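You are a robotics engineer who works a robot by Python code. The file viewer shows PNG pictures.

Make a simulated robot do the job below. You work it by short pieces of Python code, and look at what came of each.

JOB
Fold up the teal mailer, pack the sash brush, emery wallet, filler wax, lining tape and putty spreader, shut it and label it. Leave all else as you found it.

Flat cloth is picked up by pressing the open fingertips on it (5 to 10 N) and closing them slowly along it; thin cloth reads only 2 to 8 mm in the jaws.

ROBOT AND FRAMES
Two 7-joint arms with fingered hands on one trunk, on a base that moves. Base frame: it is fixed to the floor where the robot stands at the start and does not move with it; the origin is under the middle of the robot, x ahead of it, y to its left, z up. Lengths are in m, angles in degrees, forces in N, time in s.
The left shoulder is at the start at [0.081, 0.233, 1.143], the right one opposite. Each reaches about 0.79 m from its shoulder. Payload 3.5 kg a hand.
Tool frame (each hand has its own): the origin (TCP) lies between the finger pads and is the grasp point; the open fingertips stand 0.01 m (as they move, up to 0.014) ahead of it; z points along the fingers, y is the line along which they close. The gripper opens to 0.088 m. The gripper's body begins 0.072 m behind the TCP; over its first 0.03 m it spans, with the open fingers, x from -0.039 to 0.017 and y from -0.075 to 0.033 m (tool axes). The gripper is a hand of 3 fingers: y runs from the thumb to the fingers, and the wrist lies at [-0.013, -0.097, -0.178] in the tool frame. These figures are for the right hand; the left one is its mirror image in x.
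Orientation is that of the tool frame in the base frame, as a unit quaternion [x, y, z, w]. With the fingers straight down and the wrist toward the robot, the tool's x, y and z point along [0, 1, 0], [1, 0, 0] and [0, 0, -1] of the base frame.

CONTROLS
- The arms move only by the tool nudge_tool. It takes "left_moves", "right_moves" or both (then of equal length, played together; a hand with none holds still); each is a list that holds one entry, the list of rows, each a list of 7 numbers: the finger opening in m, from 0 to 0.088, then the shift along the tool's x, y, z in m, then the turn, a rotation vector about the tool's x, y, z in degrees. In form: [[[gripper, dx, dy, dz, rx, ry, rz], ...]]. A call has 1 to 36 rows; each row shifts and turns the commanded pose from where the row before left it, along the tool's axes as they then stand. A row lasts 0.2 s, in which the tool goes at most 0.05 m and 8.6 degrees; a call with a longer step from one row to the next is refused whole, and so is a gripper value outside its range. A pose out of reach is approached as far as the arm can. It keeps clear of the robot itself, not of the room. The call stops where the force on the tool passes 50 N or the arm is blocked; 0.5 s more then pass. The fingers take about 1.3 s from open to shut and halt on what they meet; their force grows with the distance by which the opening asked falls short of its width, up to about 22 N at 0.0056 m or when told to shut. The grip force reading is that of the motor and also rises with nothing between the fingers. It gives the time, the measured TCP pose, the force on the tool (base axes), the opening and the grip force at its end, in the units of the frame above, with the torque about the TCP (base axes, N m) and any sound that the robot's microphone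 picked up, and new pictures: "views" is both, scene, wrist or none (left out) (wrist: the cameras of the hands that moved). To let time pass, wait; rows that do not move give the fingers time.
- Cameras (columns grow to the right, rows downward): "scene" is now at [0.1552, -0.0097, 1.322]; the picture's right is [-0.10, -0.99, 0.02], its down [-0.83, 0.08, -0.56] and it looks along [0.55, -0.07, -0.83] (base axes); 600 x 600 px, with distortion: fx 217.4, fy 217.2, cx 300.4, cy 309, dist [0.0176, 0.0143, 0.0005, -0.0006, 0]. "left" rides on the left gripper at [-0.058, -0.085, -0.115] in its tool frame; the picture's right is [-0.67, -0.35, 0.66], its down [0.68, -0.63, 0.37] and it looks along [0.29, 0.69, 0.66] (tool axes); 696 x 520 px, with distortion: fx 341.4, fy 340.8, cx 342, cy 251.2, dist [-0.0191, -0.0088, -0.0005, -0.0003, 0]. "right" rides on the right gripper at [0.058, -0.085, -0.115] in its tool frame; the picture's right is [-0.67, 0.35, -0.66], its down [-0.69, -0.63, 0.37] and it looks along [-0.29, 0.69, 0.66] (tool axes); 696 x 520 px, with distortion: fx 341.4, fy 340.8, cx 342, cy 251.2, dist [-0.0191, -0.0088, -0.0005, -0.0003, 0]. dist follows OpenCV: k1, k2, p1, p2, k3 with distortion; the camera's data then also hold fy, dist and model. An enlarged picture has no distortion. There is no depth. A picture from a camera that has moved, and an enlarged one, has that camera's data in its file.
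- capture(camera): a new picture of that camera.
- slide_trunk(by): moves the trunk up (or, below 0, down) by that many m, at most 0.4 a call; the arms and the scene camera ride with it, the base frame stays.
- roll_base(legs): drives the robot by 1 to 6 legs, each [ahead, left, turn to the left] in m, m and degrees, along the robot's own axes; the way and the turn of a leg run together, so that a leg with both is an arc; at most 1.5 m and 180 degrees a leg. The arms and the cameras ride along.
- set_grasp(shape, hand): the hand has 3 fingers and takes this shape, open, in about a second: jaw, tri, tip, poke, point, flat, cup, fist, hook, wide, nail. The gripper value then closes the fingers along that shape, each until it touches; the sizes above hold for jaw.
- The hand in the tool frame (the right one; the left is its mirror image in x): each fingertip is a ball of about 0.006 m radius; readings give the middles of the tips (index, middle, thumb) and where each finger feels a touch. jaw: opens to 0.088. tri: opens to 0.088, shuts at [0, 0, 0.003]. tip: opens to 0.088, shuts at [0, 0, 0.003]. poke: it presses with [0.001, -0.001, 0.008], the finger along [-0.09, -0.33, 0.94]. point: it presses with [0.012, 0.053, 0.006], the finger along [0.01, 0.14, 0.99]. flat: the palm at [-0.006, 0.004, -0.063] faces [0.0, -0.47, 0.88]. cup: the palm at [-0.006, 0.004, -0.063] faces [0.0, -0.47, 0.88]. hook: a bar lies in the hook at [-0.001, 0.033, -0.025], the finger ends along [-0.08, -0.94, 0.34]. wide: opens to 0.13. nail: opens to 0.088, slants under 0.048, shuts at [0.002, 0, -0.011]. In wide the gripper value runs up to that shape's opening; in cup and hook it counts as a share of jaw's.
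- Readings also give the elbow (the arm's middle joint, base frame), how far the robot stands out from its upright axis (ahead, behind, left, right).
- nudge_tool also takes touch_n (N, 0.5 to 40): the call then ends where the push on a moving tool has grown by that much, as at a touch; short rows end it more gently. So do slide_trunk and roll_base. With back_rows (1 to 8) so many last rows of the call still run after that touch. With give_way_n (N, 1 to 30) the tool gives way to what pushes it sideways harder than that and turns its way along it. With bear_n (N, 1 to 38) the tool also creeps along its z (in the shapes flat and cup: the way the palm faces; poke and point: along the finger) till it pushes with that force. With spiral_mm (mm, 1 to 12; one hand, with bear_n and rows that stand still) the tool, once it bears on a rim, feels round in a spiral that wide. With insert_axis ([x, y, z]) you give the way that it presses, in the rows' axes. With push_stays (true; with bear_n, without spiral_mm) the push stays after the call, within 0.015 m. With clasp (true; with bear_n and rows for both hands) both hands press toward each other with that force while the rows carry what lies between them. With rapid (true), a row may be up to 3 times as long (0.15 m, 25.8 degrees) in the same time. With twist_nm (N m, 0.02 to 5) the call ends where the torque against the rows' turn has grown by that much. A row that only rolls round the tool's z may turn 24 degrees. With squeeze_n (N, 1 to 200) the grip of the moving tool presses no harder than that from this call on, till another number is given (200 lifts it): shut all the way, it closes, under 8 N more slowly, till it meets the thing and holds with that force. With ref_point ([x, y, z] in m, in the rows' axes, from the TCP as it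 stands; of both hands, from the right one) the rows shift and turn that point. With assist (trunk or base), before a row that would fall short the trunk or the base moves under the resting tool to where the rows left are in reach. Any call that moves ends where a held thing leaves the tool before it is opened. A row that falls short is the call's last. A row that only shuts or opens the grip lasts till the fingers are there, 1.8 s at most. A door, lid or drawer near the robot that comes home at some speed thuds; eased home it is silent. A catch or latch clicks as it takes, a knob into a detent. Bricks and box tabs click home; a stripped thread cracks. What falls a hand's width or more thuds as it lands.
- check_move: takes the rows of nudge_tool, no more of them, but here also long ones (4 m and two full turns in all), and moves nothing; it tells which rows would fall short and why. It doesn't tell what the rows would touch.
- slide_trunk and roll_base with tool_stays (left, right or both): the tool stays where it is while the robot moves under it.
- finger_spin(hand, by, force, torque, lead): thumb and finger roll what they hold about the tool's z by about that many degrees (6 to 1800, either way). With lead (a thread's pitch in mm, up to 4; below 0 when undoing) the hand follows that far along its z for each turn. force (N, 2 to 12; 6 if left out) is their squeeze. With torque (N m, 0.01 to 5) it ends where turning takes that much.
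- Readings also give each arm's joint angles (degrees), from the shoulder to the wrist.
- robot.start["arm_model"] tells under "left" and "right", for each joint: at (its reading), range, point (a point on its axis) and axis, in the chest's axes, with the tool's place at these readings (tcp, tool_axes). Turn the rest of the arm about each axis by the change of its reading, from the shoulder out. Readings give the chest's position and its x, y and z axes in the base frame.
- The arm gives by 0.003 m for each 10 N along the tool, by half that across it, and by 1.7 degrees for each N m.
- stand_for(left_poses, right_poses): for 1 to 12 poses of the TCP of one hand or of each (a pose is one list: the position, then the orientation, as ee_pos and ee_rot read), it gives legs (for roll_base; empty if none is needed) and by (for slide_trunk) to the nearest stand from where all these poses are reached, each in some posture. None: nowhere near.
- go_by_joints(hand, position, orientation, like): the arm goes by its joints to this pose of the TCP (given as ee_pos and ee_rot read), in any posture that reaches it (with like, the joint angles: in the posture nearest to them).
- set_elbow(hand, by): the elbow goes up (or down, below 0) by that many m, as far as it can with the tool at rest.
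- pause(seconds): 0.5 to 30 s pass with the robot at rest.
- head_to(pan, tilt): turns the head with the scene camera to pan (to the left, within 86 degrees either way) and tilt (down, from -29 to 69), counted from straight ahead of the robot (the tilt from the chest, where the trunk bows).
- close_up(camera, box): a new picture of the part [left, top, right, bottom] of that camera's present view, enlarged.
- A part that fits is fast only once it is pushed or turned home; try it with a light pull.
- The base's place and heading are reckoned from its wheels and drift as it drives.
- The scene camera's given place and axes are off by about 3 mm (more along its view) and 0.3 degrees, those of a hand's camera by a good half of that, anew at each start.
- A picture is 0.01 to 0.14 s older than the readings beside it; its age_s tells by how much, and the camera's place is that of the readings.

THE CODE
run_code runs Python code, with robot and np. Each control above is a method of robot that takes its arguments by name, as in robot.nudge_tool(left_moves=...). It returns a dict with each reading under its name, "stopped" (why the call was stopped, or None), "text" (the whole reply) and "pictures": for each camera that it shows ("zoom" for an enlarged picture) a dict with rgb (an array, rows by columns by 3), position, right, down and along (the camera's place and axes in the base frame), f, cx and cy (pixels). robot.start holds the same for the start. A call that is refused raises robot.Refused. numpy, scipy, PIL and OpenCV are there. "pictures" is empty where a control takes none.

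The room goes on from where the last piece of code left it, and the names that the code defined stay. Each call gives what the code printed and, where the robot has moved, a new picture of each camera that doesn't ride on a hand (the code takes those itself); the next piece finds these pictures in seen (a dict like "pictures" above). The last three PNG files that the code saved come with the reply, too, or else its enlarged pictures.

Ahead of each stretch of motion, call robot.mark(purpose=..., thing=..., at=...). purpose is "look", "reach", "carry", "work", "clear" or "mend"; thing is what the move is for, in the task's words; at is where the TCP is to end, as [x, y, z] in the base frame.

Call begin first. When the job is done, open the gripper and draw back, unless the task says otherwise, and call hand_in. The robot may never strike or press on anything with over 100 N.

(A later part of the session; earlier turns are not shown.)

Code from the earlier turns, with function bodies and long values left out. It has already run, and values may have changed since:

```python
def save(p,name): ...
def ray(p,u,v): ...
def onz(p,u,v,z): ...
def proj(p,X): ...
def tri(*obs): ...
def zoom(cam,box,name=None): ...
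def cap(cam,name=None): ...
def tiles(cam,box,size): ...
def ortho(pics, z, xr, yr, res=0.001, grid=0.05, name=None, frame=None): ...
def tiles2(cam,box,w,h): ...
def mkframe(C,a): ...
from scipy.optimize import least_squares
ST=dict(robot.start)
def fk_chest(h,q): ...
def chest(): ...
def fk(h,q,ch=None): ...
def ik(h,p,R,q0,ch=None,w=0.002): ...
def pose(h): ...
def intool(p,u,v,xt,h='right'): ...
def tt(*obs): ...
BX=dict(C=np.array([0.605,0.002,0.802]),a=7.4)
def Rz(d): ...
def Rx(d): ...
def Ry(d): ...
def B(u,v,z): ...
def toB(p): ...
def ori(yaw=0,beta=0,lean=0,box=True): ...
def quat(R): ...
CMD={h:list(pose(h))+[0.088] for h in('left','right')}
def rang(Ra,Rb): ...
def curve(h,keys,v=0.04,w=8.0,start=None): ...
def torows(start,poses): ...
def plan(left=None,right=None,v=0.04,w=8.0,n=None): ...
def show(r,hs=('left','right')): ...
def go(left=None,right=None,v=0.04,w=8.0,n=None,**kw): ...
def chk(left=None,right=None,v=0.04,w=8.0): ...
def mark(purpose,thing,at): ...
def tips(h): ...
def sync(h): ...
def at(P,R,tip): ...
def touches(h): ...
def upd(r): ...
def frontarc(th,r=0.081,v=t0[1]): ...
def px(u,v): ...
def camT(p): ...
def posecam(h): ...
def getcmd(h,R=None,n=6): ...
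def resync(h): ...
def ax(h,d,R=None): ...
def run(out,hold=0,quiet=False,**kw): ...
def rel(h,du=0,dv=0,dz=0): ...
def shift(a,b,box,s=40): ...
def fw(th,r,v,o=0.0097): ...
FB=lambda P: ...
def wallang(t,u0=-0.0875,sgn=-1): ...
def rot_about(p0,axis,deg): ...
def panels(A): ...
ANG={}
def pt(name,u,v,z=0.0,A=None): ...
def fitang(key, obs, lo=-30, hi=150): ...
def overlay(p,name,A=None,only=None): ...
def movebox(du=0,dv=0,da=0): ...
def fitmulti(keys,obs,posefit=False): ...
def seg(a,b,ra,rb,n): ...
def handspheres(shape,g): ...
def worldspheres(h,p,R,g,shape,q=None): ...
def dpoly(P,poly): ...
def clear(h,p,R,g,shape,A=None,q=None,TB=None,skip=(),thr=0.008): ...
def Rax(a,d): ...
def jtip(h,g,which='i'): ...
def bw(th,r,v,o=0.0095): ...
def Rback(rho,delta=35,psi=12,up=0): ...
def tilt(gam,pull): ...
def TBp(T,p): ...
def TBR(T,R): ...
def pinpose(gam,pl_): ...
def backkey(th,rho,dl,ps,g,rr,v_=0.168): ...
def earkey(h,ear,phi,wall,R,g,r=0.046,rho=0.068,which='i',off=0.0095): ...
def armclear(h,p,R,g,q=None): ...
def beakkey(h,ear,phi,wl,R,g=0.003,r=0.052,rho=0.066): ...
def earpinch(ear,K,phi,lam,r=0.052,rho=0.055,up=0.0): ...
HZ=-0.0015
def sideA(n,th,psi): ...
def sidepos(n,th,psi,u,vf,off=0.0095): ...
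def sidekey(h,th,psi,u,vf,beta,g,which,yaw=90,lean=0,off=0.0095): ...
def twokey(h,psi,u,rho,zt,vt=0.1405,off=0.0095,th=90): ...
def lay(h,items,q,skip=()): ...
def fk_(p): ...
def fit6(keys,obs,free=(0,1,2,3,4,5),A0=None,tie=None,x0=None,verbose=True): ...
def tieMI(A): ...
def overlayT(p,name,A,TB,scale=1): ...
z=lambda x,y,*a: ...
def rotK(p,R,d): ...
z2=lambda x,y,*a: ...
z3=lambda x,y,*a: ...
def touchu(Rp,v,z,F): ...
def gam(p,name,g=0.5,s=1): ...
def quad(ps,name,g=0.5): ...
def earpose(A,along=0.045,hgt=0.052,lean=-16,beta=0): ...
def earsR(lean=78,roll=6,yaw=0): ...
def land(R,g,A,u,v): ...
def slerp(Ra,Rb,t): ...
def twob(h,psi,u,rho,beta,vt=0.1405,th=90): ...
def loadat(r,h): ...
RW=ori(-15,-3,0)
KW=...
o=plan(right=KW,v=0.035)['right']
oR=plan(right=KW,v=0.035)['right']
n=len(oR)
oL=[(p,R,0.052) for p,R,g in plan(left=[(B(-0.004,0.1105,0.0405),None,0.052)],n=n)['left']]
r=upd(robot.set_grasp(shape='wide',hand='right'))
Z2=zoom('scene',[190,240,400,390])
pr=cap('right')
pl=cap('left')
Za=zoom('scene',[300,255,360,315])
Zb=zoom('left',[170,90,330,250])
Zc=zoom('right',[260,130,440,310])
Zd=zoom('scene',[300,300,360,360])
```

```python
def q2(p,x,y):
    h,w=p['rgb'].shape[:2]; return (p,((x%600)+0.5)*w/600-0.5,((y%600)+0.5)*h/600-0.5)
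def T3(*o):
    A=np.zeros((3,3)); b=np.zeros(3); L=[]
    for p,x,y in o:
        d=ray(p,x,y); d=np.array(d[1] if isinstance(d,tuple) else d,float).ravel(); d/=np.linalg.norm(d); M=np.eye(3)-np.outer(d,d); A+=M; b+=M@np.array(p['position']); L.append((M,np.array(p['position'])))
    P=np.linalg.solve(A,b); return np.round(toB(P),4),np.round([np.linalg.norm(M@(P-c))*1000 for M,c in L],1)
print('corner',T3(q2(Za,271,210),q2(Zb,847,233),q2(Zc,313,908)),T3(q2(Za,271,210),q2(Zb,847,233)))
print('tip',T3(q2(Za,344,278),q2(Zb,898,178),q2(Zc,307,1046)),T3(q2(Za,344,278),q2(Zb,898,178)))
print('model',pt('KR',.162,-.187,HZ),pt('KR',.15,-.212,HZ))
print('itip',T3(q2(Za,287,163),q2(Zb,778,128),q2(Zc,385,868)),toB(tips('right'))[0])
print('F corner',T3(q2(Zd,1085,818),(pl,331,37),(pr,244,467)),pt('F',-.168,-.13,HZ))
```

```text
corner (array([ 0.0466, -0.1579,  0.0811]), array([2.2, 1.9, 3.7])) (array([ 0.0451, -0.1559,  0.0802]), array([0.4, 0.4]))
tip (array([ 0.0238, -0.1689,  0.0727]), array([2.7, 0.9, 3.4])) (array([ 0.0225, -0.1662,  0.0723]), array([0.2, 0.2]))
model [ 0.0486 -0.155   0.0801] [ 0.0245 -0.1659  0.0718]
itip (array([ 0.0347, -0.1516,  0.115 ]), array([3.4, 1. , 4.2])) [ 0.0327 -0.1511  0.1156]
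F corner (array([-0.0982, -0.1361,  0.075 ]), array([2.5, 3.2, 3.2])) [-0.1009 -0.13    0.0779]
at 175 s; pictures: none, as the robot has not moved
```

```python
resync('right')
tp=np.array(ST['right_fingertips']); Mt=(tp[0]+tp[1])/2; Tt=tp[2]
def wk(M,T):
    # pose with finger midpoint at M (box) and the thumb toward T (box v,z given)
    def f(x):
        R=ori(x[0],x[1],0); t=toB(at(B(*M),R,Mt)+R@Tt); return [t[1]-T[0],t[2]-T[1]]
    x=least_squares(f,[-15,-3]).x; R=ori(x[0],x[1],0); p=at(B(*M),R,Mt)
    print('yaw,beta',x.round(1),'thumb',toB(p+R@Tt).round(4)); return (p,R,0.13)
k1=wk((0.0445,-0.157,0.094),(-0.122,0.104)); k2=wk((0.0445,-0.157,0.081),(-0.122,0.094))
o=plan(right=[k1],n=2)['right']
r=run({'right':o},quiet=True)
r=go(right=[k2],n=4,touch_n=2.0)
print(toB(tips('right')),touches('right'))
Za=zoom('scene',[300,255,380,335]); Zb=zoom('left',[170,20,400,250]); Zc=zoom('right',[260,130,480,310]); quad([Za,Zb,Zc],'s.png',0.7)
```

```text
yaw,beta [-13.4  -3.4] thumb [-0.0918 -0.122   0.104 ]
yaw,beta [-13.4  -4.6] thumb [-0.0916 -0.122   0.094 ]
  right err mm [3.3 1.1 1.3] cmd-target [ 0. -0.  0.] deg 0.26
t 176.9 stopped: None
  right pos [0.6168, -0.1314, 0.8806] box [-0.0202 -0.1369  0.0776] F [-0.9  0.1 -0.2] gap 0.1297 gf 0.1 q [120.4, 55.1, -124.7, 124.0, 64.6, -54.9, 121.7] elb [0.4736, -0.3577, 1.2616]
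  > left_touch: [[-0.0042, 0.03, 0.0066], [0.0104, 0.0309, 0.006], [-0.0011, -0.0247, 0.0035]]
  > right joints allow a turn about the tool's z of: [100.0, -50.0]
[[ 0.0503 -0.1482  0.0853]
 [ 0.0478 -0.1633  0.0829]
 [-0.0881 -0.12    0.0963]] []
at 177 s; pictures: scene, s.png
```

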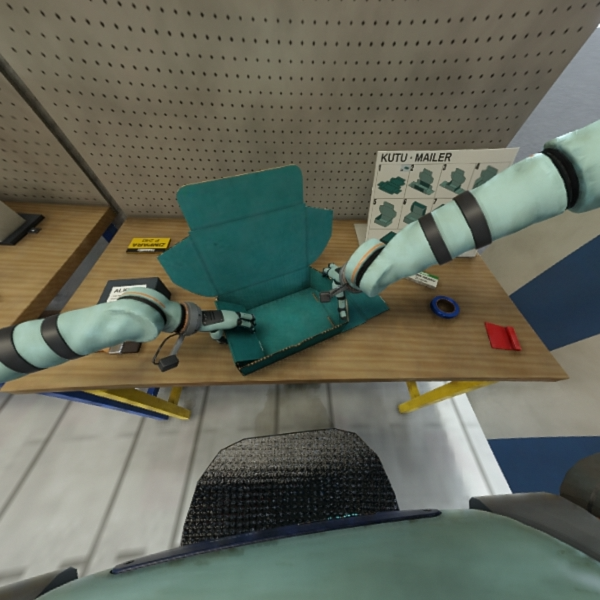

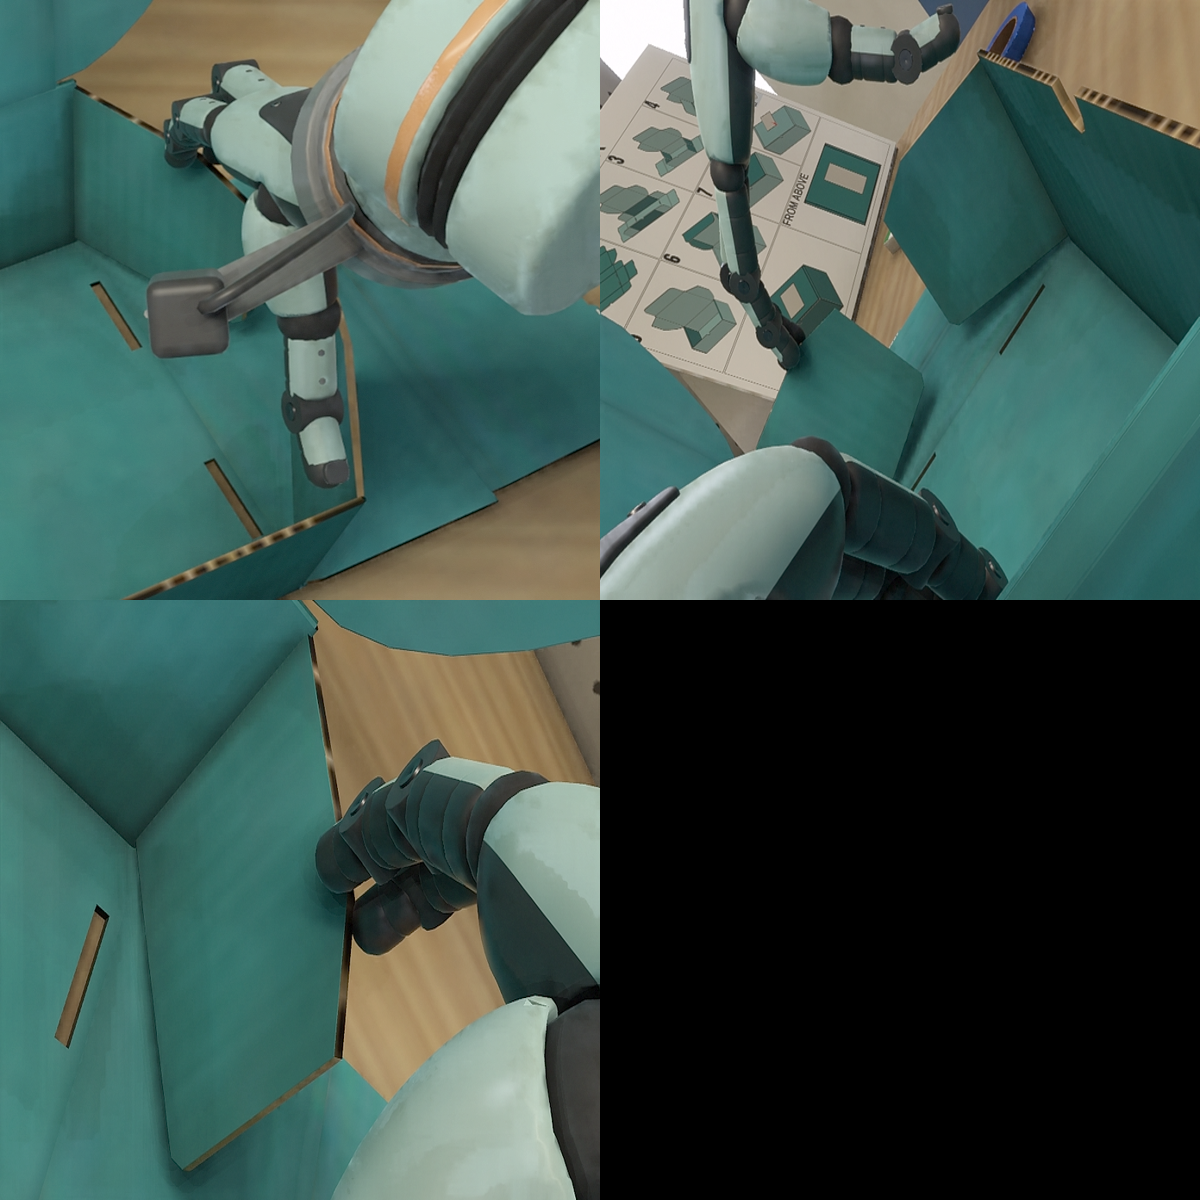

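```python
tp=np.array(ST['right_fingertips']); Mt=(tp[0]+tp[1])/2; Tt=tp[2]
k1=wk((0.043,-0.150,0.0795),(-0.122,0.093)); k2=wk((0.033,-0.134,0.0755),(-0.120,0.091))
r=go(right=[k1,k2],n=5,hold=1)
print(toB(tips('right')),touches('right'),r['left_wrist_force'])
A=dict(ANG,K=90,KR=86,F=82,FR=60)
Z2=zoom('scene',[190,240,400,390]); overlayT(Z2,'s.png',A,np.eye(4),2); Zb=zoom('left',[170,20,400,250]); Zc=zoom('right',[200,130,480,400]); quad([Zb,Zc],'l.png',0.7)
```

```text
yaw,beta [-10.3  -5.1] thumb [-0.0958 -0.122   0.093 ]
yaw,beta [-4.5 -5.9] thumb [-0.1077 -0.12    0.091 ]
  right err mm [1.  1.3 0.9] cmd-target [ 0.2  0.5 -0.2] deg 0.37
t 178.3 stopped: None
  right pos [0.5965, -0.1259, 0.8746] box [-0.0375 -0.1249  0.0716] F [-0.5 -0.8  2.5] gap 0.1288 gf 0.1 q [119.4, 56.7, -124.5, 126.4, 61.0, -51.0, 114.5] elb [0.4689, -0.3659, 1.2542]
  > left_touch: [[-0.0044, 0.0296, 0.0053], [0.0103, 0.0298, 0.0064], [0.001, -0.0235, 0.0037]]
  > right_touch: [[0.0018, 0.0747, -0.009], -, -]
  > right joints allow a turn about the tool's z of: [100.0, -40.0]
[[ 0.0337 -0.1255  0.0768]
 [ 0.0335 -0.1401  0.0755]
 [-0.1067 -0.1185  0.0916]] [array([ 0.0377, -0.1293,  0.0732]), None, None] [-0.3, -0.3, 0.3]
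at 178 s; pictures: scene, s.png, l.png
```

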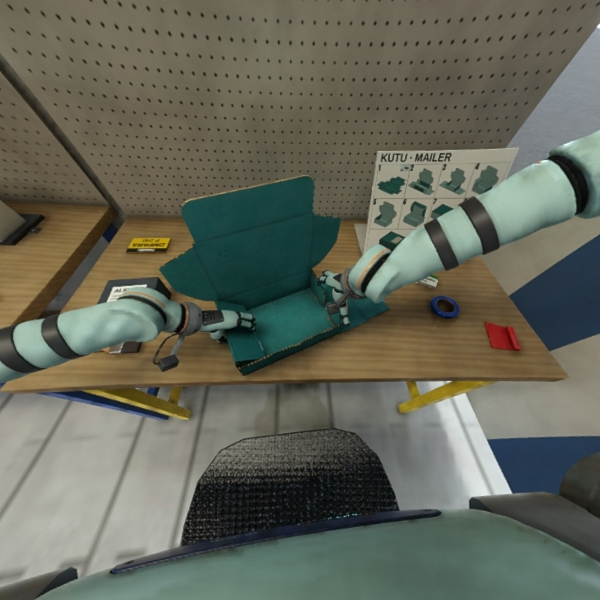

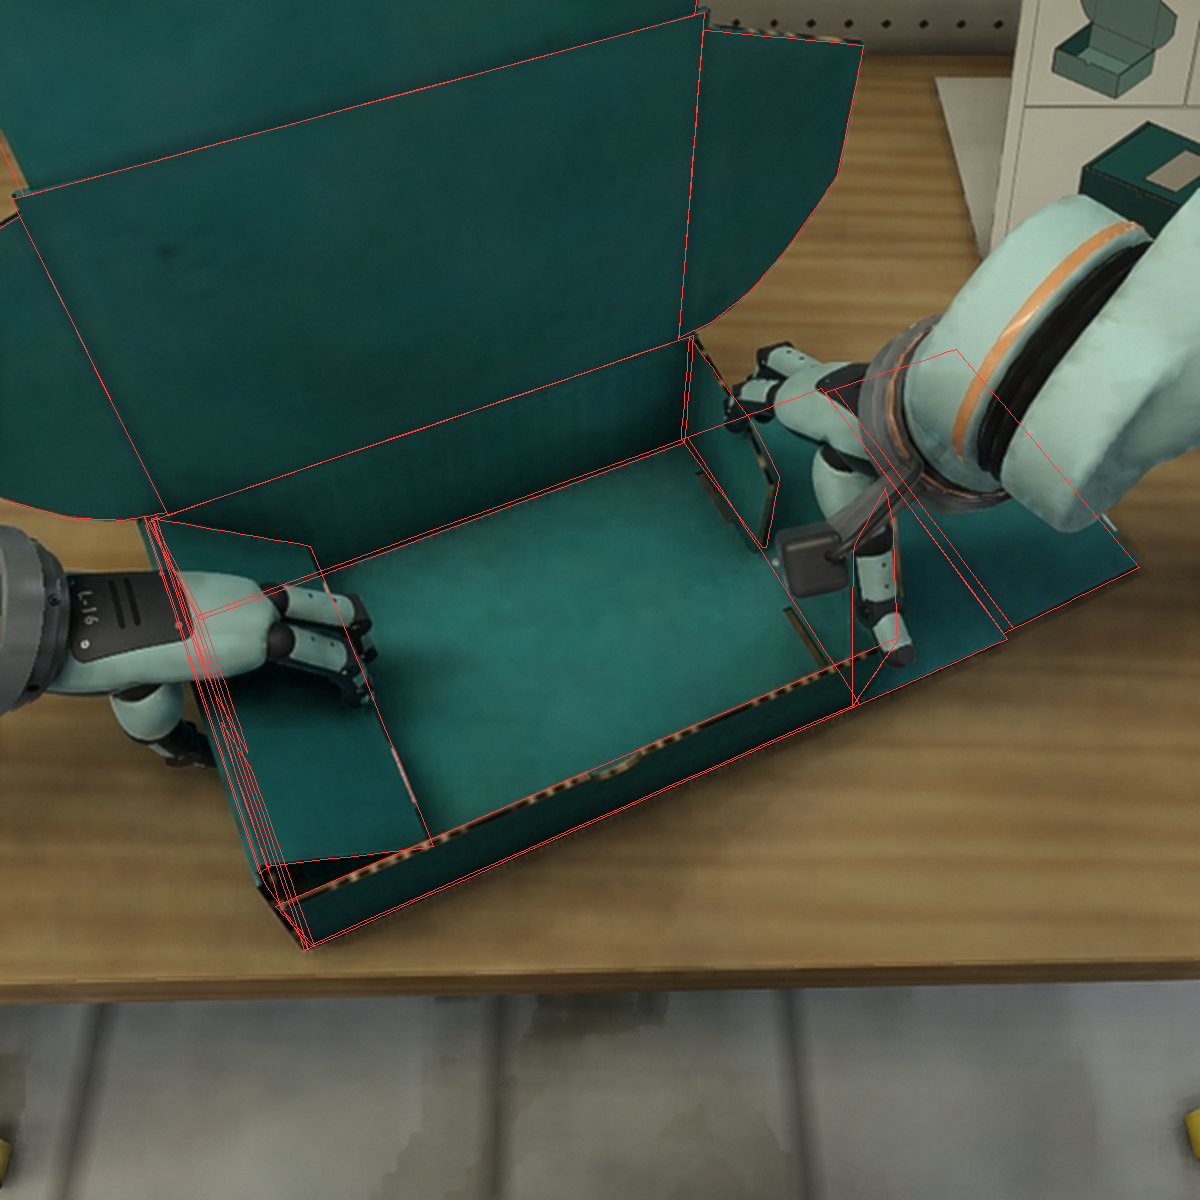

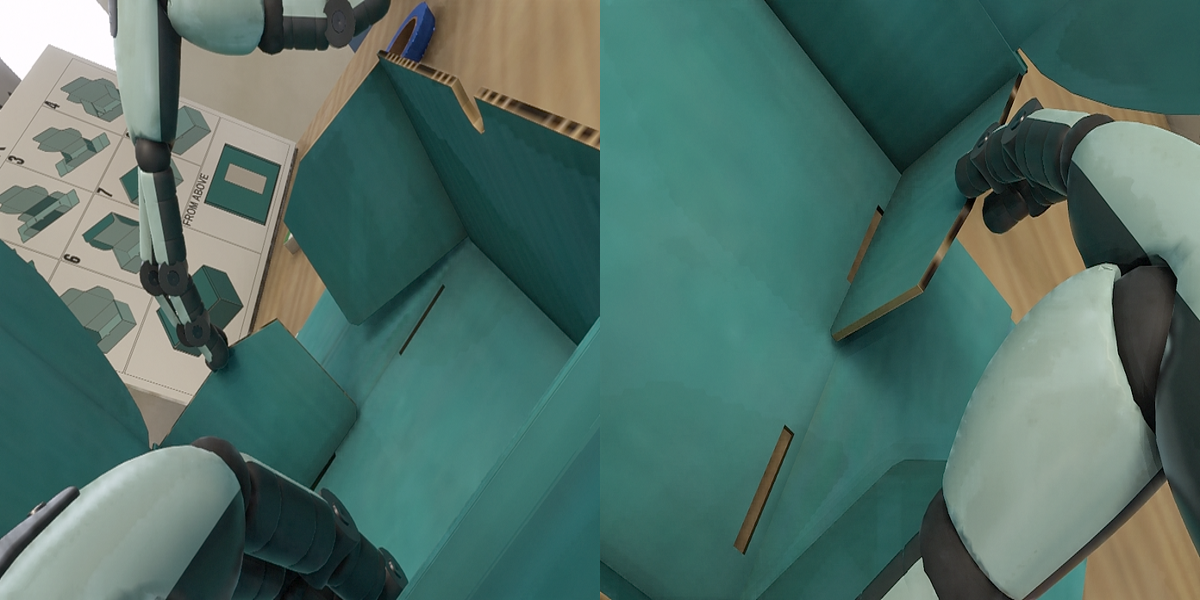

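```python
def wk2(M,T,g):
    d=(0.13-g)/2*0.96; dz=(0.13-g)*0.37
    Mt_=Mt+[0,-d,dz]; Tt_=Tt+[0,d,dz]
    def f(x):
        R=ori(x[0],x[1],0); t=toB(at(B(*M),R,Mt_)+R@Tt_); return [t[1]-T[0],t[2]-T[1]]
    x=least_squares(f,[-5,-3]).x; R=ori(x[0],x[1],0); p=at(B(*M),R,Mt_)
    print('yaw,beta',x.round(1),'thumb',toB(p+R@Tt_).round(4)); return (p,R,g)
M=(0.033,-0.134,0.075)
o=[wk2(M,(-0.120,0.085),0.13),wk2(M,(-0.120,0.0795),0.13),wk2(M,(-0.120,0.0785),0.126),wk2(M,(-0.120,0.078),0.1215),wk2(M,(-0.120,0.0775),0.117)]
r=run({'right':o},hold=2)
print(toB(tips('right')),touches('right'),r['left_wrist_force'],r['right_fingertips'])
A=dict(ANG,K=90,KR=88,F=89.5,FR=60)
Z2=zoom('scene',[190,240,400,390]); overlayT(Z2,'s.png',A,np.eye(4),2); pl=cap('left'); overlayT(pl,'l.png',A,np.eye(4))
```

```text
yaw,beta [-4.5 -3.6] thumb [-0.1082 -0.12    0.085 ]
yaw,beta [-4.5 -1.4] thumb [-0.1085 -0.12    0.0795]
yaw,beta [-4.6 -1.1] thumb [-0.1046 -0.12    0.0785]
yaw,beta [-4.8 -0.9] thumb [-0.1003 -0.12    0.078 ]
yaw,beta [-4.9 -0.7] thumb [-0.096  -0.12    0.0775]
  right err mm [0.1 0.7 0.4] cmd-target [0.4 0.3 0.3] deg 0.34
t 180.3 stopped: None
  right pos [0.6025, -0.1245, 0.8718] box [-0.0313 -0.1256  0.0688] F [-0.8  0.5  1. ] gap 0.1207 gf 5.6 q [115.9, 57.2, -122.4, 127.8, 53.8, -55.8, 121.1] elb [0.4718, -0.3713, 1.2443]
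  > left_mean force: [0.3, -0.11, 0.56]
  > left_touch: [[-0.0051, 0.0296, 0.0054], [0.0099, 0.0314, 0.0068], [-0.0005, -0.0242, 0.0041]]
  > right_mean force: [-0.7, -0.81, 0.97]
  > right_touch: [-, -, [-0.0013, -0.0572, -0.0087]]
  > right joints allow a turn about the tool's z of: [90.0, -360.0]
[[ 0.0322 -0.1269  0.0746]
 [ 0.0333 -0.1394  0.0756]
 [-0.0957 -0.1194  0.078 ]] [None, None, array([-0.0883, -0.1218,  0.0785])] [0.3, 0.1, 0.3] [[0.0043, 0.0633, -0.0069], [-0.008, 0.0655, -0.0079], [0.0005, -0.0648, -0.0081]]
at 180 s; pictures: scene, s.png, l.png
```

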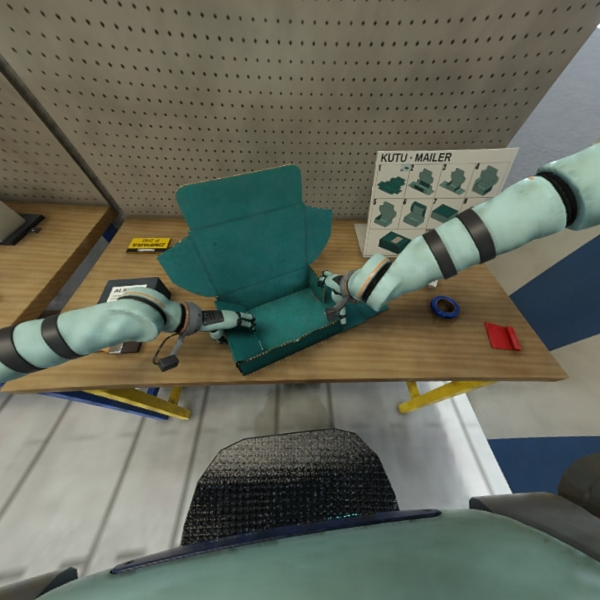

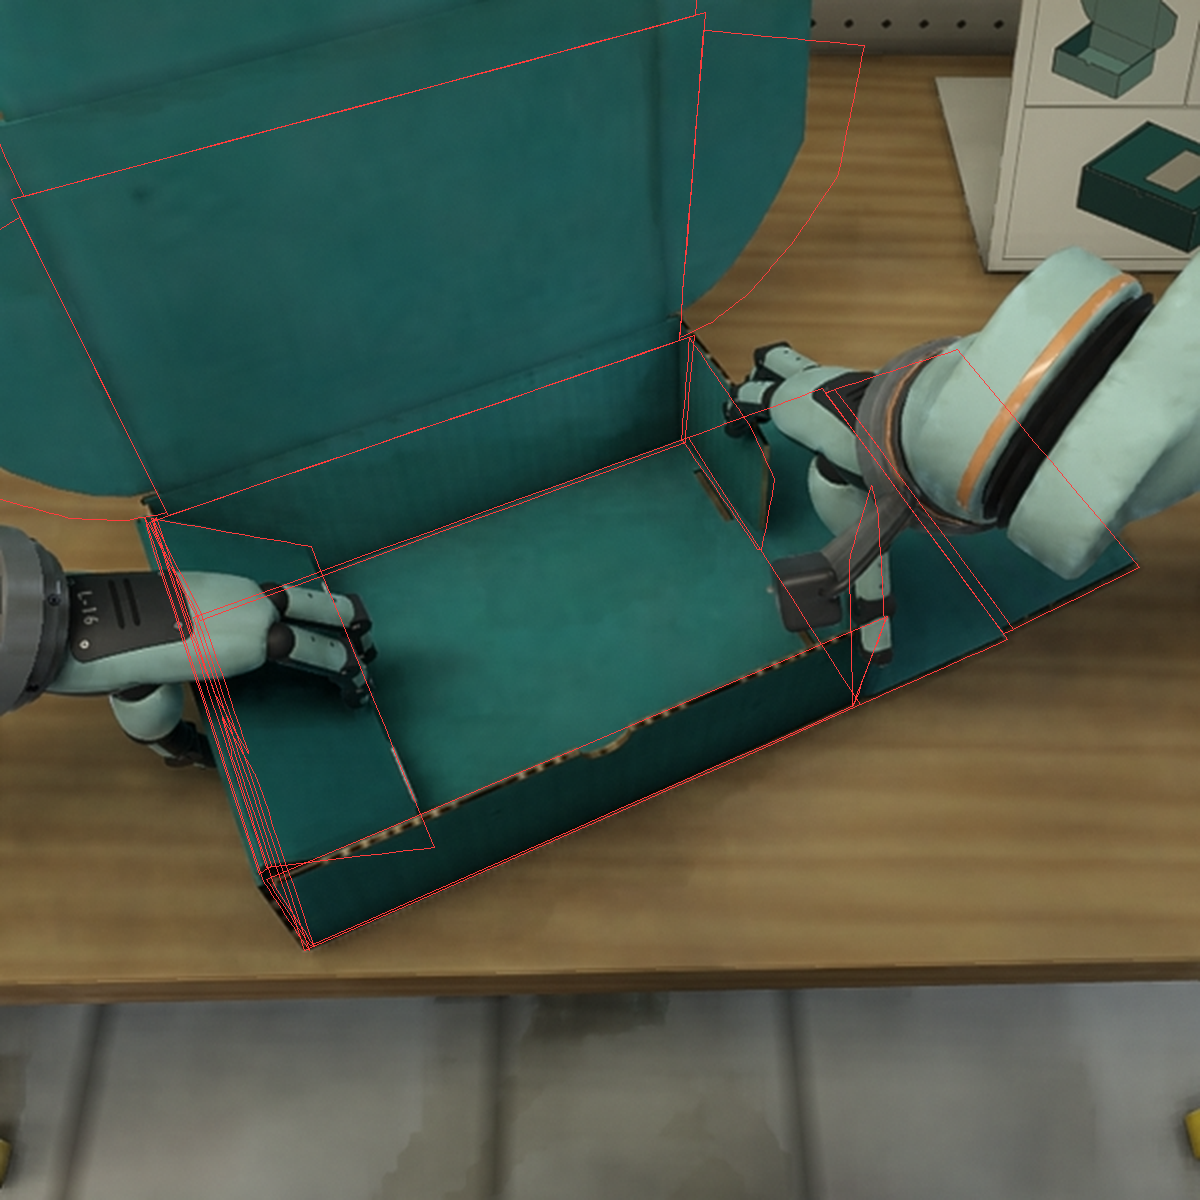

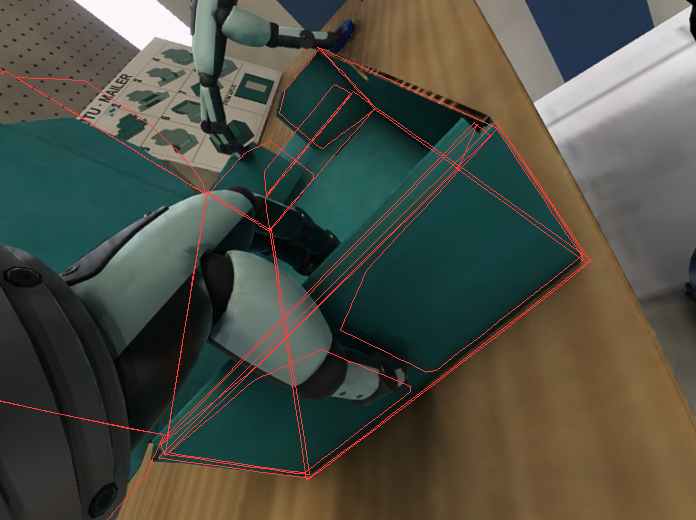

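```python
Za=zoom('scene',[300,260,360,320]); Zb=zoom('left',[170,70,330,230]); Zc=zoom('right',[280,130,480,310]); pr=cap('right'); quad([Za,Zb,Zc,pr],'s.png',0.6)
```

```text
at 180 s; pictures: s.png
```

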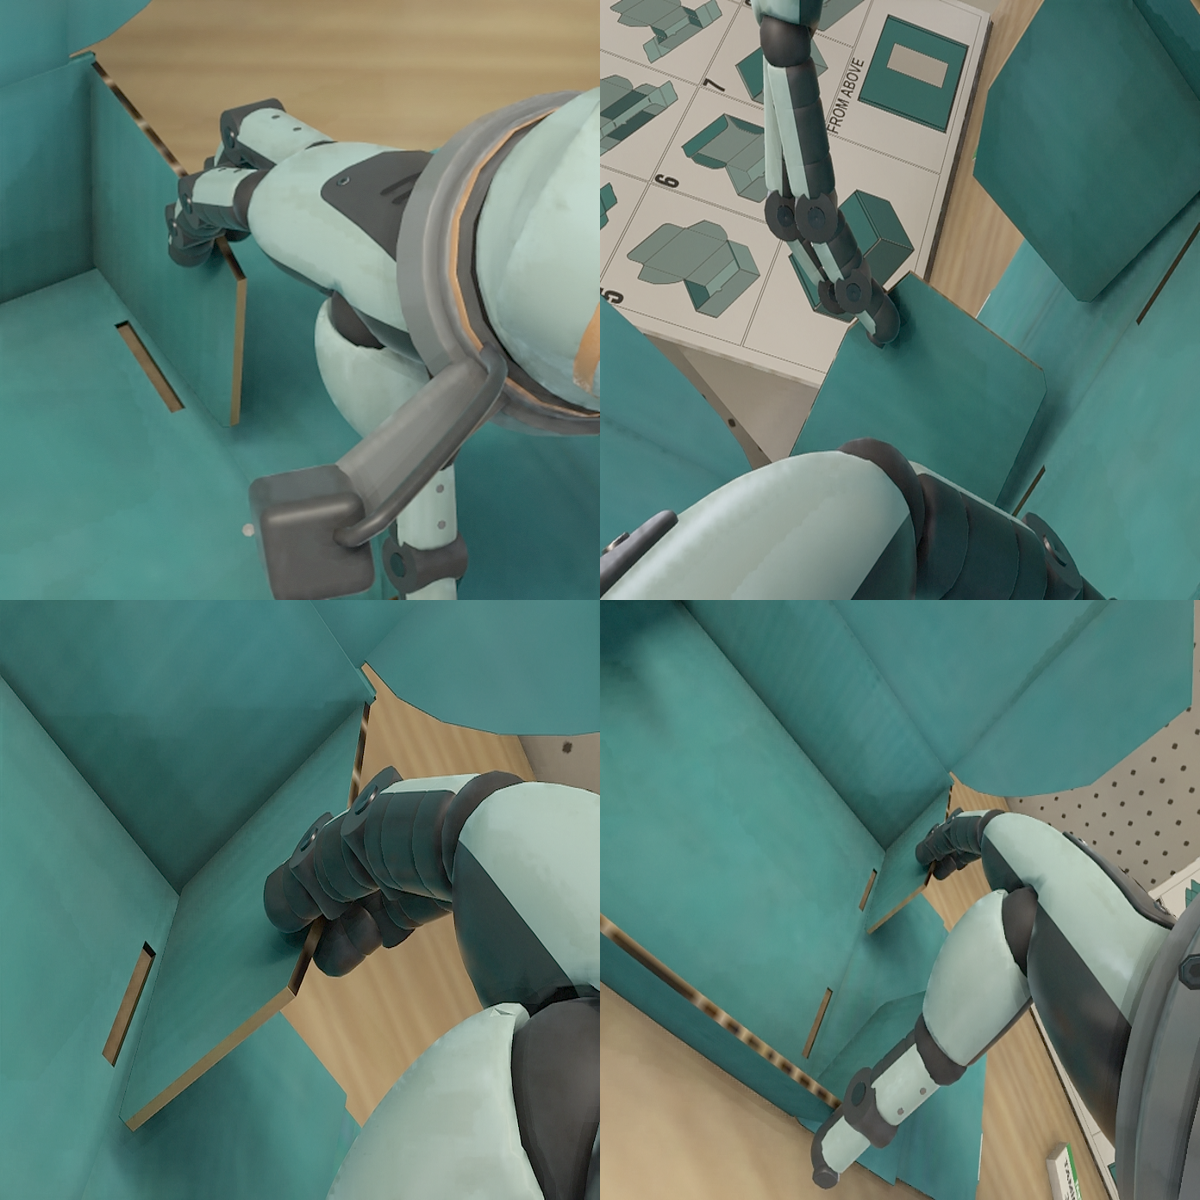

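```python
resync('right'); tp=np.array(ST['right_fingertips']); Mt1=(tp[0]+tp[1])/2; Tt1=tp[2]; g1=0.117
def wk3(M,T,g,lean):
    d=(g1-g)/2*0.96; dz=(g1-g)*0.28
    Mt_=Mt1+[0,-d,dz]; Tt_=Tt1+[0,d,dz]
    def f(x):
        R=ori(x[0],0,0)@Rax([1,0,0],x[1])@Rax([0,1,0],lean); t=toB(at(B(*M),R,Mt_)+R@Tt_); return [t[1]-T[0],t[2]-T[1]]
    x=least_squares(f,[-5,0]).x; R=ori(x[0],0,0)@Rax([1,0,0],x[1])@Rax([0,1,0],lean); p=at(B(*M),R,Mt_)
    print('yaw,pitch',x.round(1),'thumb',toB(p+R@Tt_).round(4),'z',(Rz(BX['a']).T@R[:,2]).round(2)); return (p,R,g)
T=(-0.118,0.0775)
o=[wk3((0.033,-0.133,zz),T,g1,l) for zz,l in[(0.078,7.5),(0.080,15),(0.0805,22.5),(0.0805,30)]]
o+=[wk3(M,T,g,30) for M,g in[((0.0305,-0.133,0.077),0.114),((0.028,-0.133,0.074),0.111),((0.025,-0.133,0.0715),0.108),((0.0225,-0.133,0.069),0.1055)]]
print(robot.check_move(right_moves=[torows(CMD['right'],o)])['text'])
r=run({'right':o},hold=2)
print(toB(tips('right')),touches('right'),r['left_wrist_force'],r['right_fingertips'])
A=dict(ANG,K=90,KR=88,F=89.5,FR=60)
Z2=zoom('scene',[190,240,400,390]); overlayT(Z2,'s.png',A,np.eye(4),2); Zb=zoom('left',[170,20,400,250]); Zc=zoom('right',[280,130,480,310]); quad([Zb,Zc],'l.png',0.6)
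```

```text
yaw,pitch [-5.7 -0.7] thumb [-0.0953 -0.118   0.0775] z [ 0.02  0.13 -0.99]
yaw,pitch [-5.7 -1.7] thumb [-0.0953 -0.118   0.0775] z [ 0.05  0.25 -0.97]
yaw,pitch [-5.8 -2. ] thumb [-0.0953 -0.118   0.0775] z [ 0.07  0.38 -0.92]
yaw,pitch [-5.9 -2.1] thumb [-0.0953 -0.118   0.0775] z [ 0.08  0.49 -0.87]
yaw,pitch [-6.1 -0.6] thumb [-0.0949 -0.118   0.0775] z [ 0.06  0.5  -0.87]
yaw,pitch [-6.2  0.8] thumb [-0.0945 -0.118   0.0775] z [ 0.04  0.5  -0.87]
yaw,pitch [-6.4  2. ] thumb [-0.0945 -0.118   0.0775] z [ 0.03  0.5  -0.87]
yaw,pitch [-6.5  3.3] thumb [-0.0944 -0.118   0.0775] z [ 0.01  0.5  -0.86]
every row is in reach
right fingertips at the last pose, as now bent (base frame): [[0.659, -0.108, 0.878], [0.664, -0.119, 0.871], [0.536, -0.142, 0.883]]
  right err mm [-0.4  0.5 -0.3] cmd-target [-0.6  0.4  1.2] deg 0.17
t 182.7 stopped: stopped in row 10 (right hand): the held thing left the tool; the commanded pose is now the measured one
  right pos [0.5969, -0.1229, 0.8724] box [-0.0361 -0.1222  0.0694] F [ 0.1 -0.3 -0.5] gap 0.1081 gf 0.1 q [102.3, 71.6, -116.8, 123.7, 34.6, -21.9, 121.3] elb [0.4296, -0.4466, 1.2018]
  > left_mean force: [0.43, -0.38, 0.62]
  > left_touch: [[-0.0048, 0.0308, 0.0054], [0.0085, 0.0302, 0.0063], [-0.0005, -0.023, 0.0031]]
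  > right_mean force: [-0.87, -1.02, 0.1]
  > right joints allow a turn about the tool's z of: [120.0, -360.0]
  > stopped in row 10 (right hand): the held thing left the tool; the commanded pose is now the measured one
[[ 0.0216 -0.1253  0.0708]
 [ 0.0197 -0.1378  0.0631]
 [-0.0969 -0.1176  0.0756]] [] [0.1, -1.0, 1.1] [[0.0053, 0.0575, -0.0023], [-0.0095, 0.0574, -0.002], [-0.0006, -0.0612, -0.0035]]
at 183 s; pictures: scene, s.png, l.png
```

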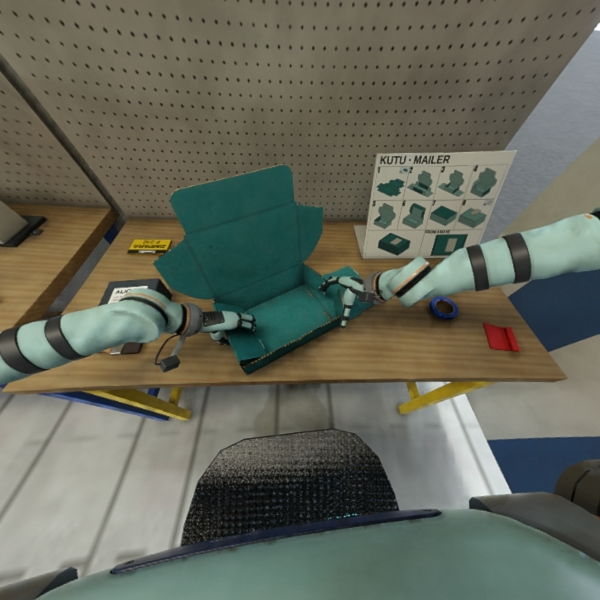

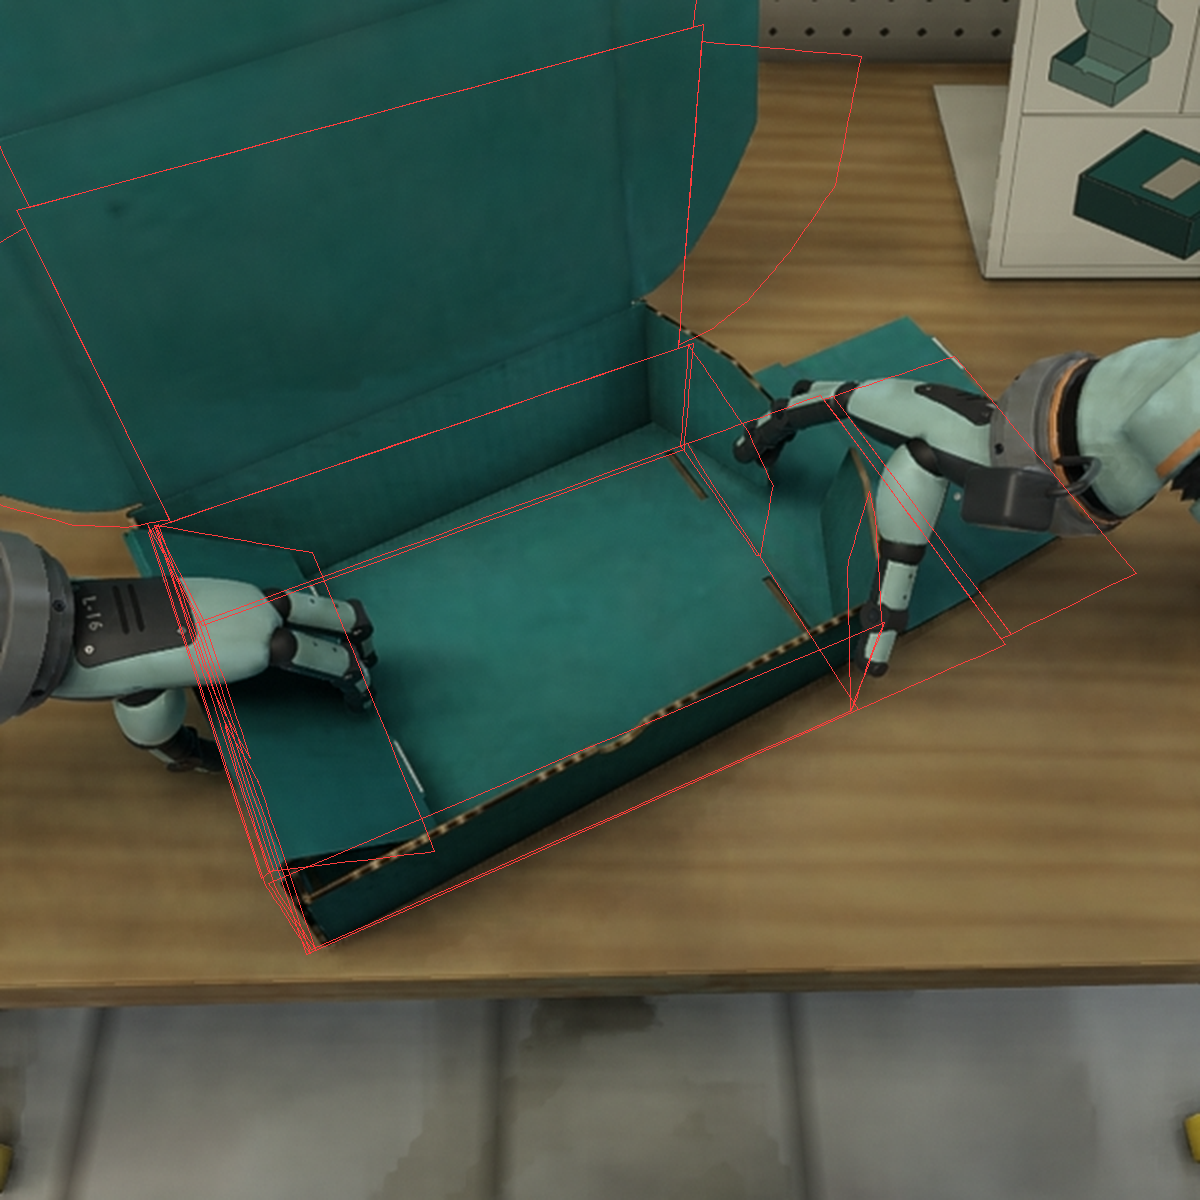

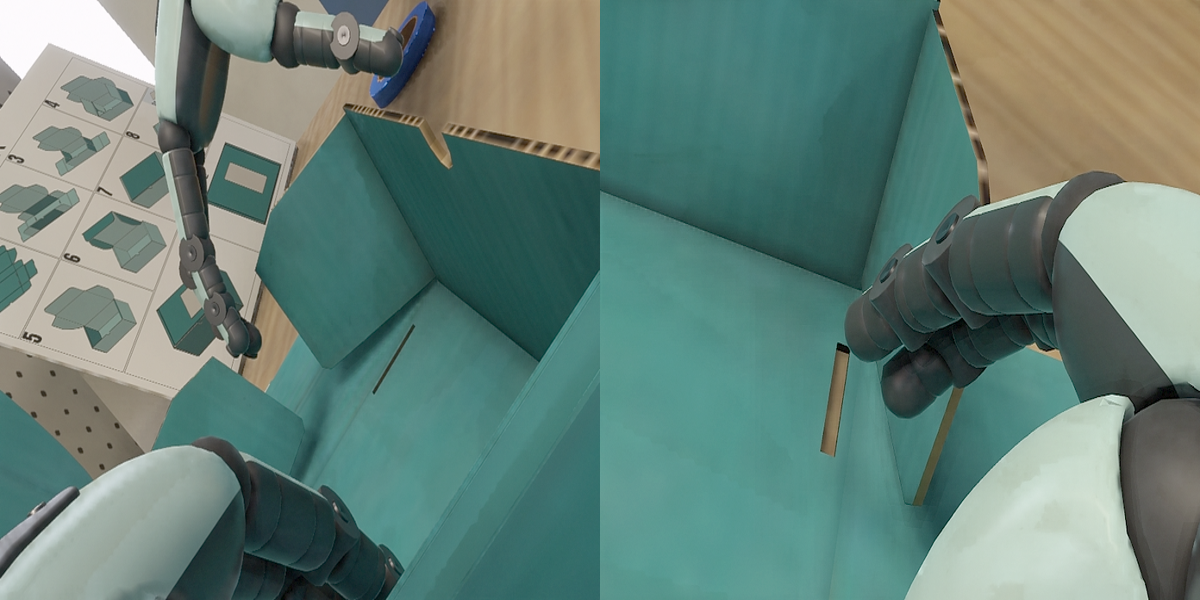

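```python
CMD['right'][1]=pose('right')[1]; CMD['right'][2]=0.108; resync('right'); resync('left')
Z2=zoom('scene',[190,240,400,390]); gam(Z2,'s.png',0.7,2); pl=cap('left','l.png'); pr=cap('right','r.png')
```

```text
at 183 s; pictures: scene, s.png, l.png, r.png
```

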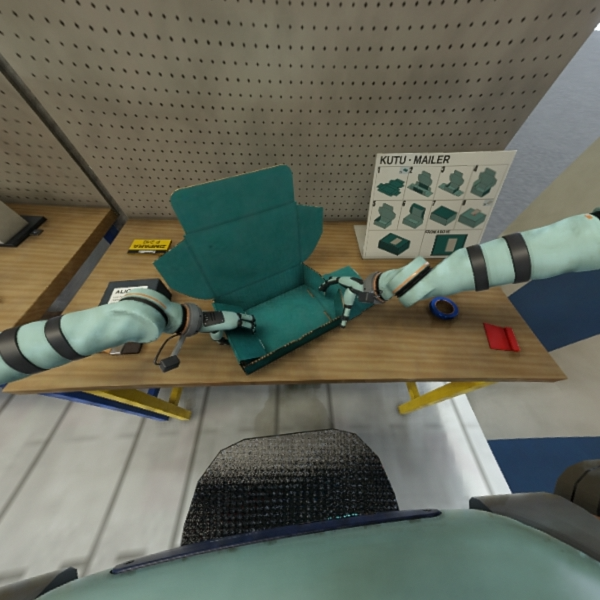

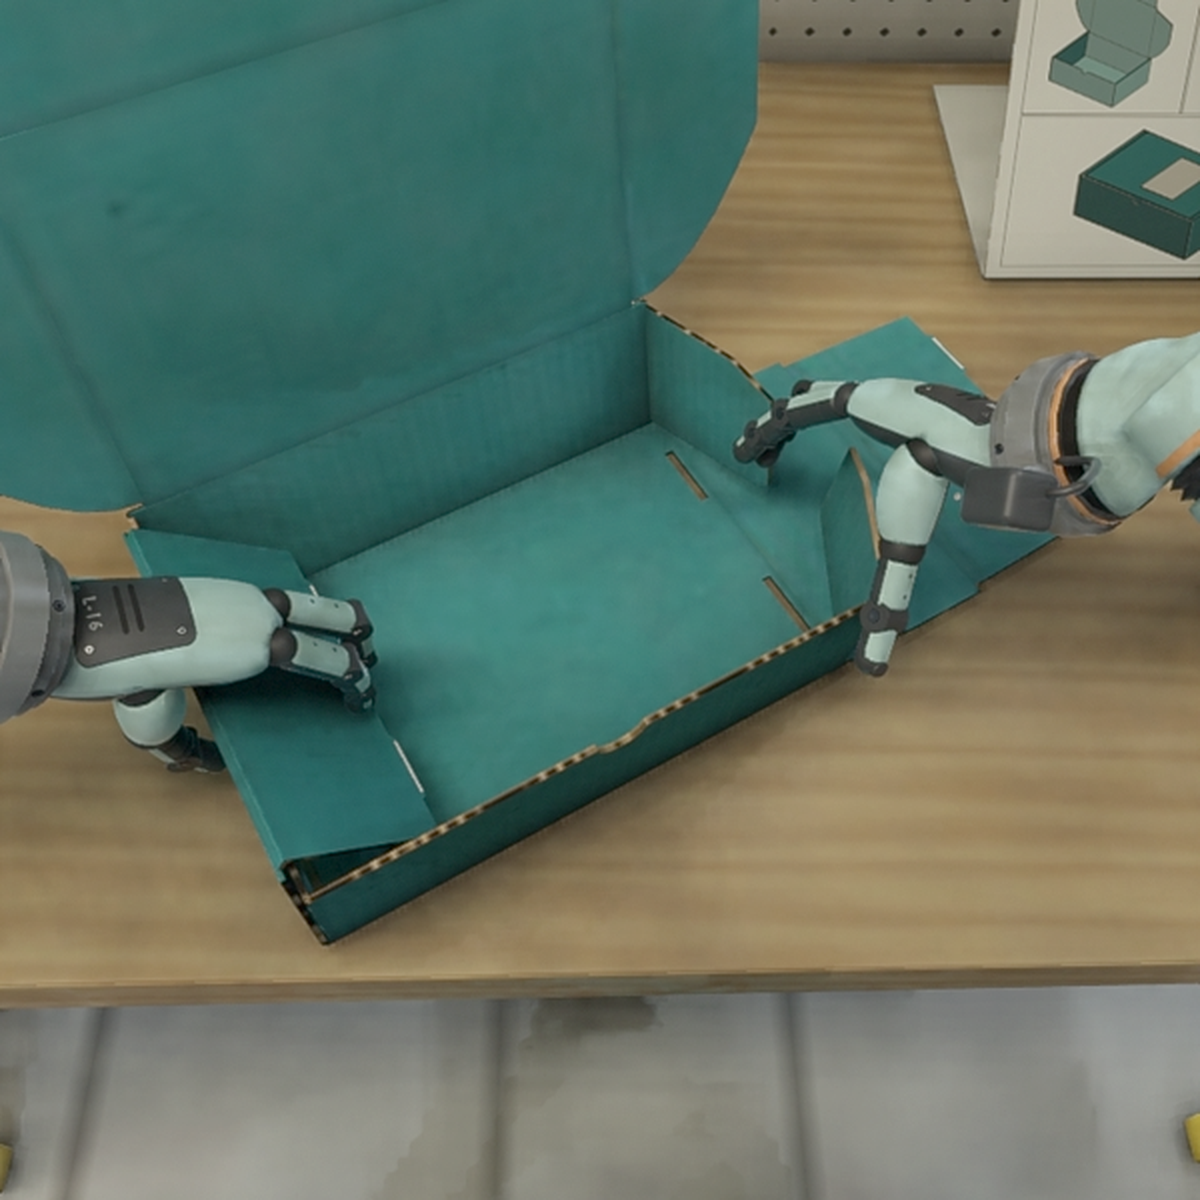

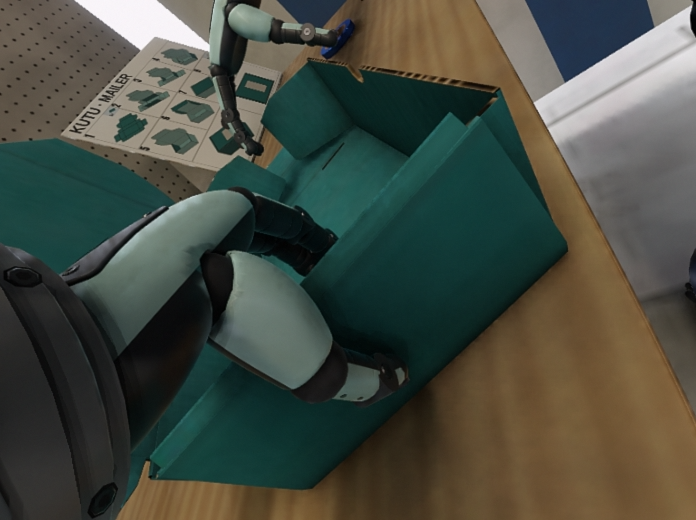

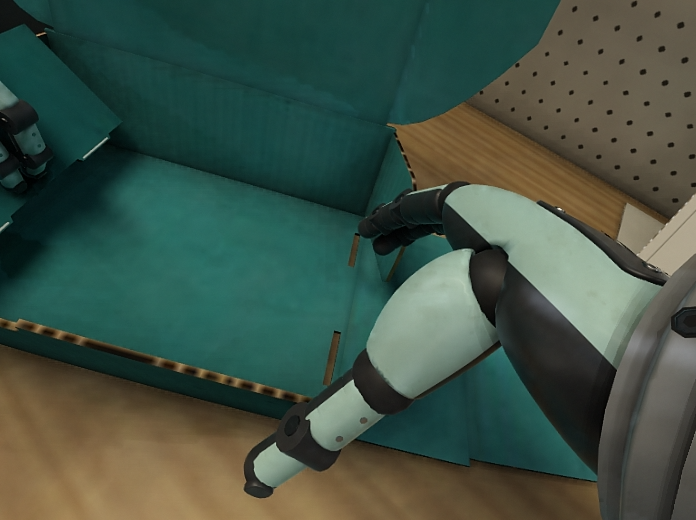

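```python
obs=[z2(289,549,'IL',.081,.299,-.003),z2(282,880,'OL',-.0875,.215,-.003),z2(306,902,'F',-.168,.13,-.0015),z2(326,943,'base',-.089,.132,-.003),z2(906,317,'IR',.081,-.299),z2(979,592,'OR',-.0875,-.215),z2(669,452,'base',.064,-.127),z2(704,498,'base',.028,-.127),z2(767,577,'base',-.028,-.127),z2(133,515,'K',.168,.13,-.0015),z2(645,302,'K',.168,-.13,-.0015),z2(768,484,'KR',.0895,-.212,-.0015),z2(732,361,'KR',.162,-.187,-.0015),z2(851,449,'FR',-.15,-.212,-.0015),z2(821,513,'FR',-.0895,-.212,0),z2(757,127,'WR',.243,-.194),
 (pl,499,89,'F',-.168,.13,-.003),(pl,480,114,'OL',-.0875,.215,-.003),(pl,568,250,'base',-.0875,.1325,-.003),(pl,311,489,'base',.0875,.1325,-.003),(pl,154,478,'OL',.0875,.215,-.003),(pl,308,59,'F',-.168,-.13,-.0015),(pl,240,157,'KR',.15,-.212,-.0015),(pl,261,120,'FR',-.15,-.212,-.0015)]
A1,TB1=fit6(['OL','IL','F','K','KR','FR'],obs,A0=dict(ANG),free=(0,1,5))
ANG.update({k:float(v) for k,v in A1.items()}); movebox(TB1[0,3],TB1[1,3],np.degrees(np.arctan2(TB1[1,0],TB1[0,0])))
print('right tips',toB(tips('right')),'left tips',toB(tips('left')),sep='\n')
print([pt('KR',h_,-v_,HZ).round(4) for h_,v_ in((.1635,.165),(.1627,.177),(.162,.187),(.15,.212))],pt('F',-.168,-.12,-.003))
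overlayT(Z2,'s.png',ANG,np.eye(4),2); overlayT(pr,'r.png',ANG,np.eye(4))
```

```text
{'OL': 90.3, 'IL': 76.5, 'F': 82.1, 'K': 82.5, 'KR': 74.2, 'FR': 62.0} pose mm/deg [12.3 -1.1  0.   0.   0.   5. ] 
res [[2.3, 1.4], [0.1, -2.1], [-0.3, -1.4], [2.1, 1.7], [0.6, -1.1], [1.0, -1.9], [0.2, -0.9], [0.9, -0.4], [-0.3, -0.7], [-1.8, -0.9], [0.2, -0.6], [0.3, 3.1], [0.6, -0.7], [0.9, -0.2], [-0.2, -0.2], [3.3, -0.3], [3.5, -0.6], [0.2, 1.2], [3.3, 1.5], [1.1, 3.4], [0.1, 1.4], [-0.2, -0.9], [-1.1, -0.1], [0.6, 2.1]]
box {'C': array([0.6016, 0.0074, 0.803 ]), 'a': np.float64(24.745738285818582)}
right tips
[[-0.0016 -0.1245  0.0708]
 [-0.0047 -0.1368  0.0631]
 [-0.119  -0.1065  0.0756]]
left tips
[[-0.0129  0.0768  0.0426]
 [ 0.0019  0.077   0.0429]
 [-0.0026  0.1393  0.0335]]
[array([ 0.064 , -0.1396,  0.0782]), array([ 0.0524, -0.1428,  0.0789]), array([ 0.0428, -0.1456,  0.0795]), array([ 0.0174, -0.1524,  0.0707])] [-0.1001 -0.12    0.078 ]
at 183 s; pictures: s.png, r.png
```

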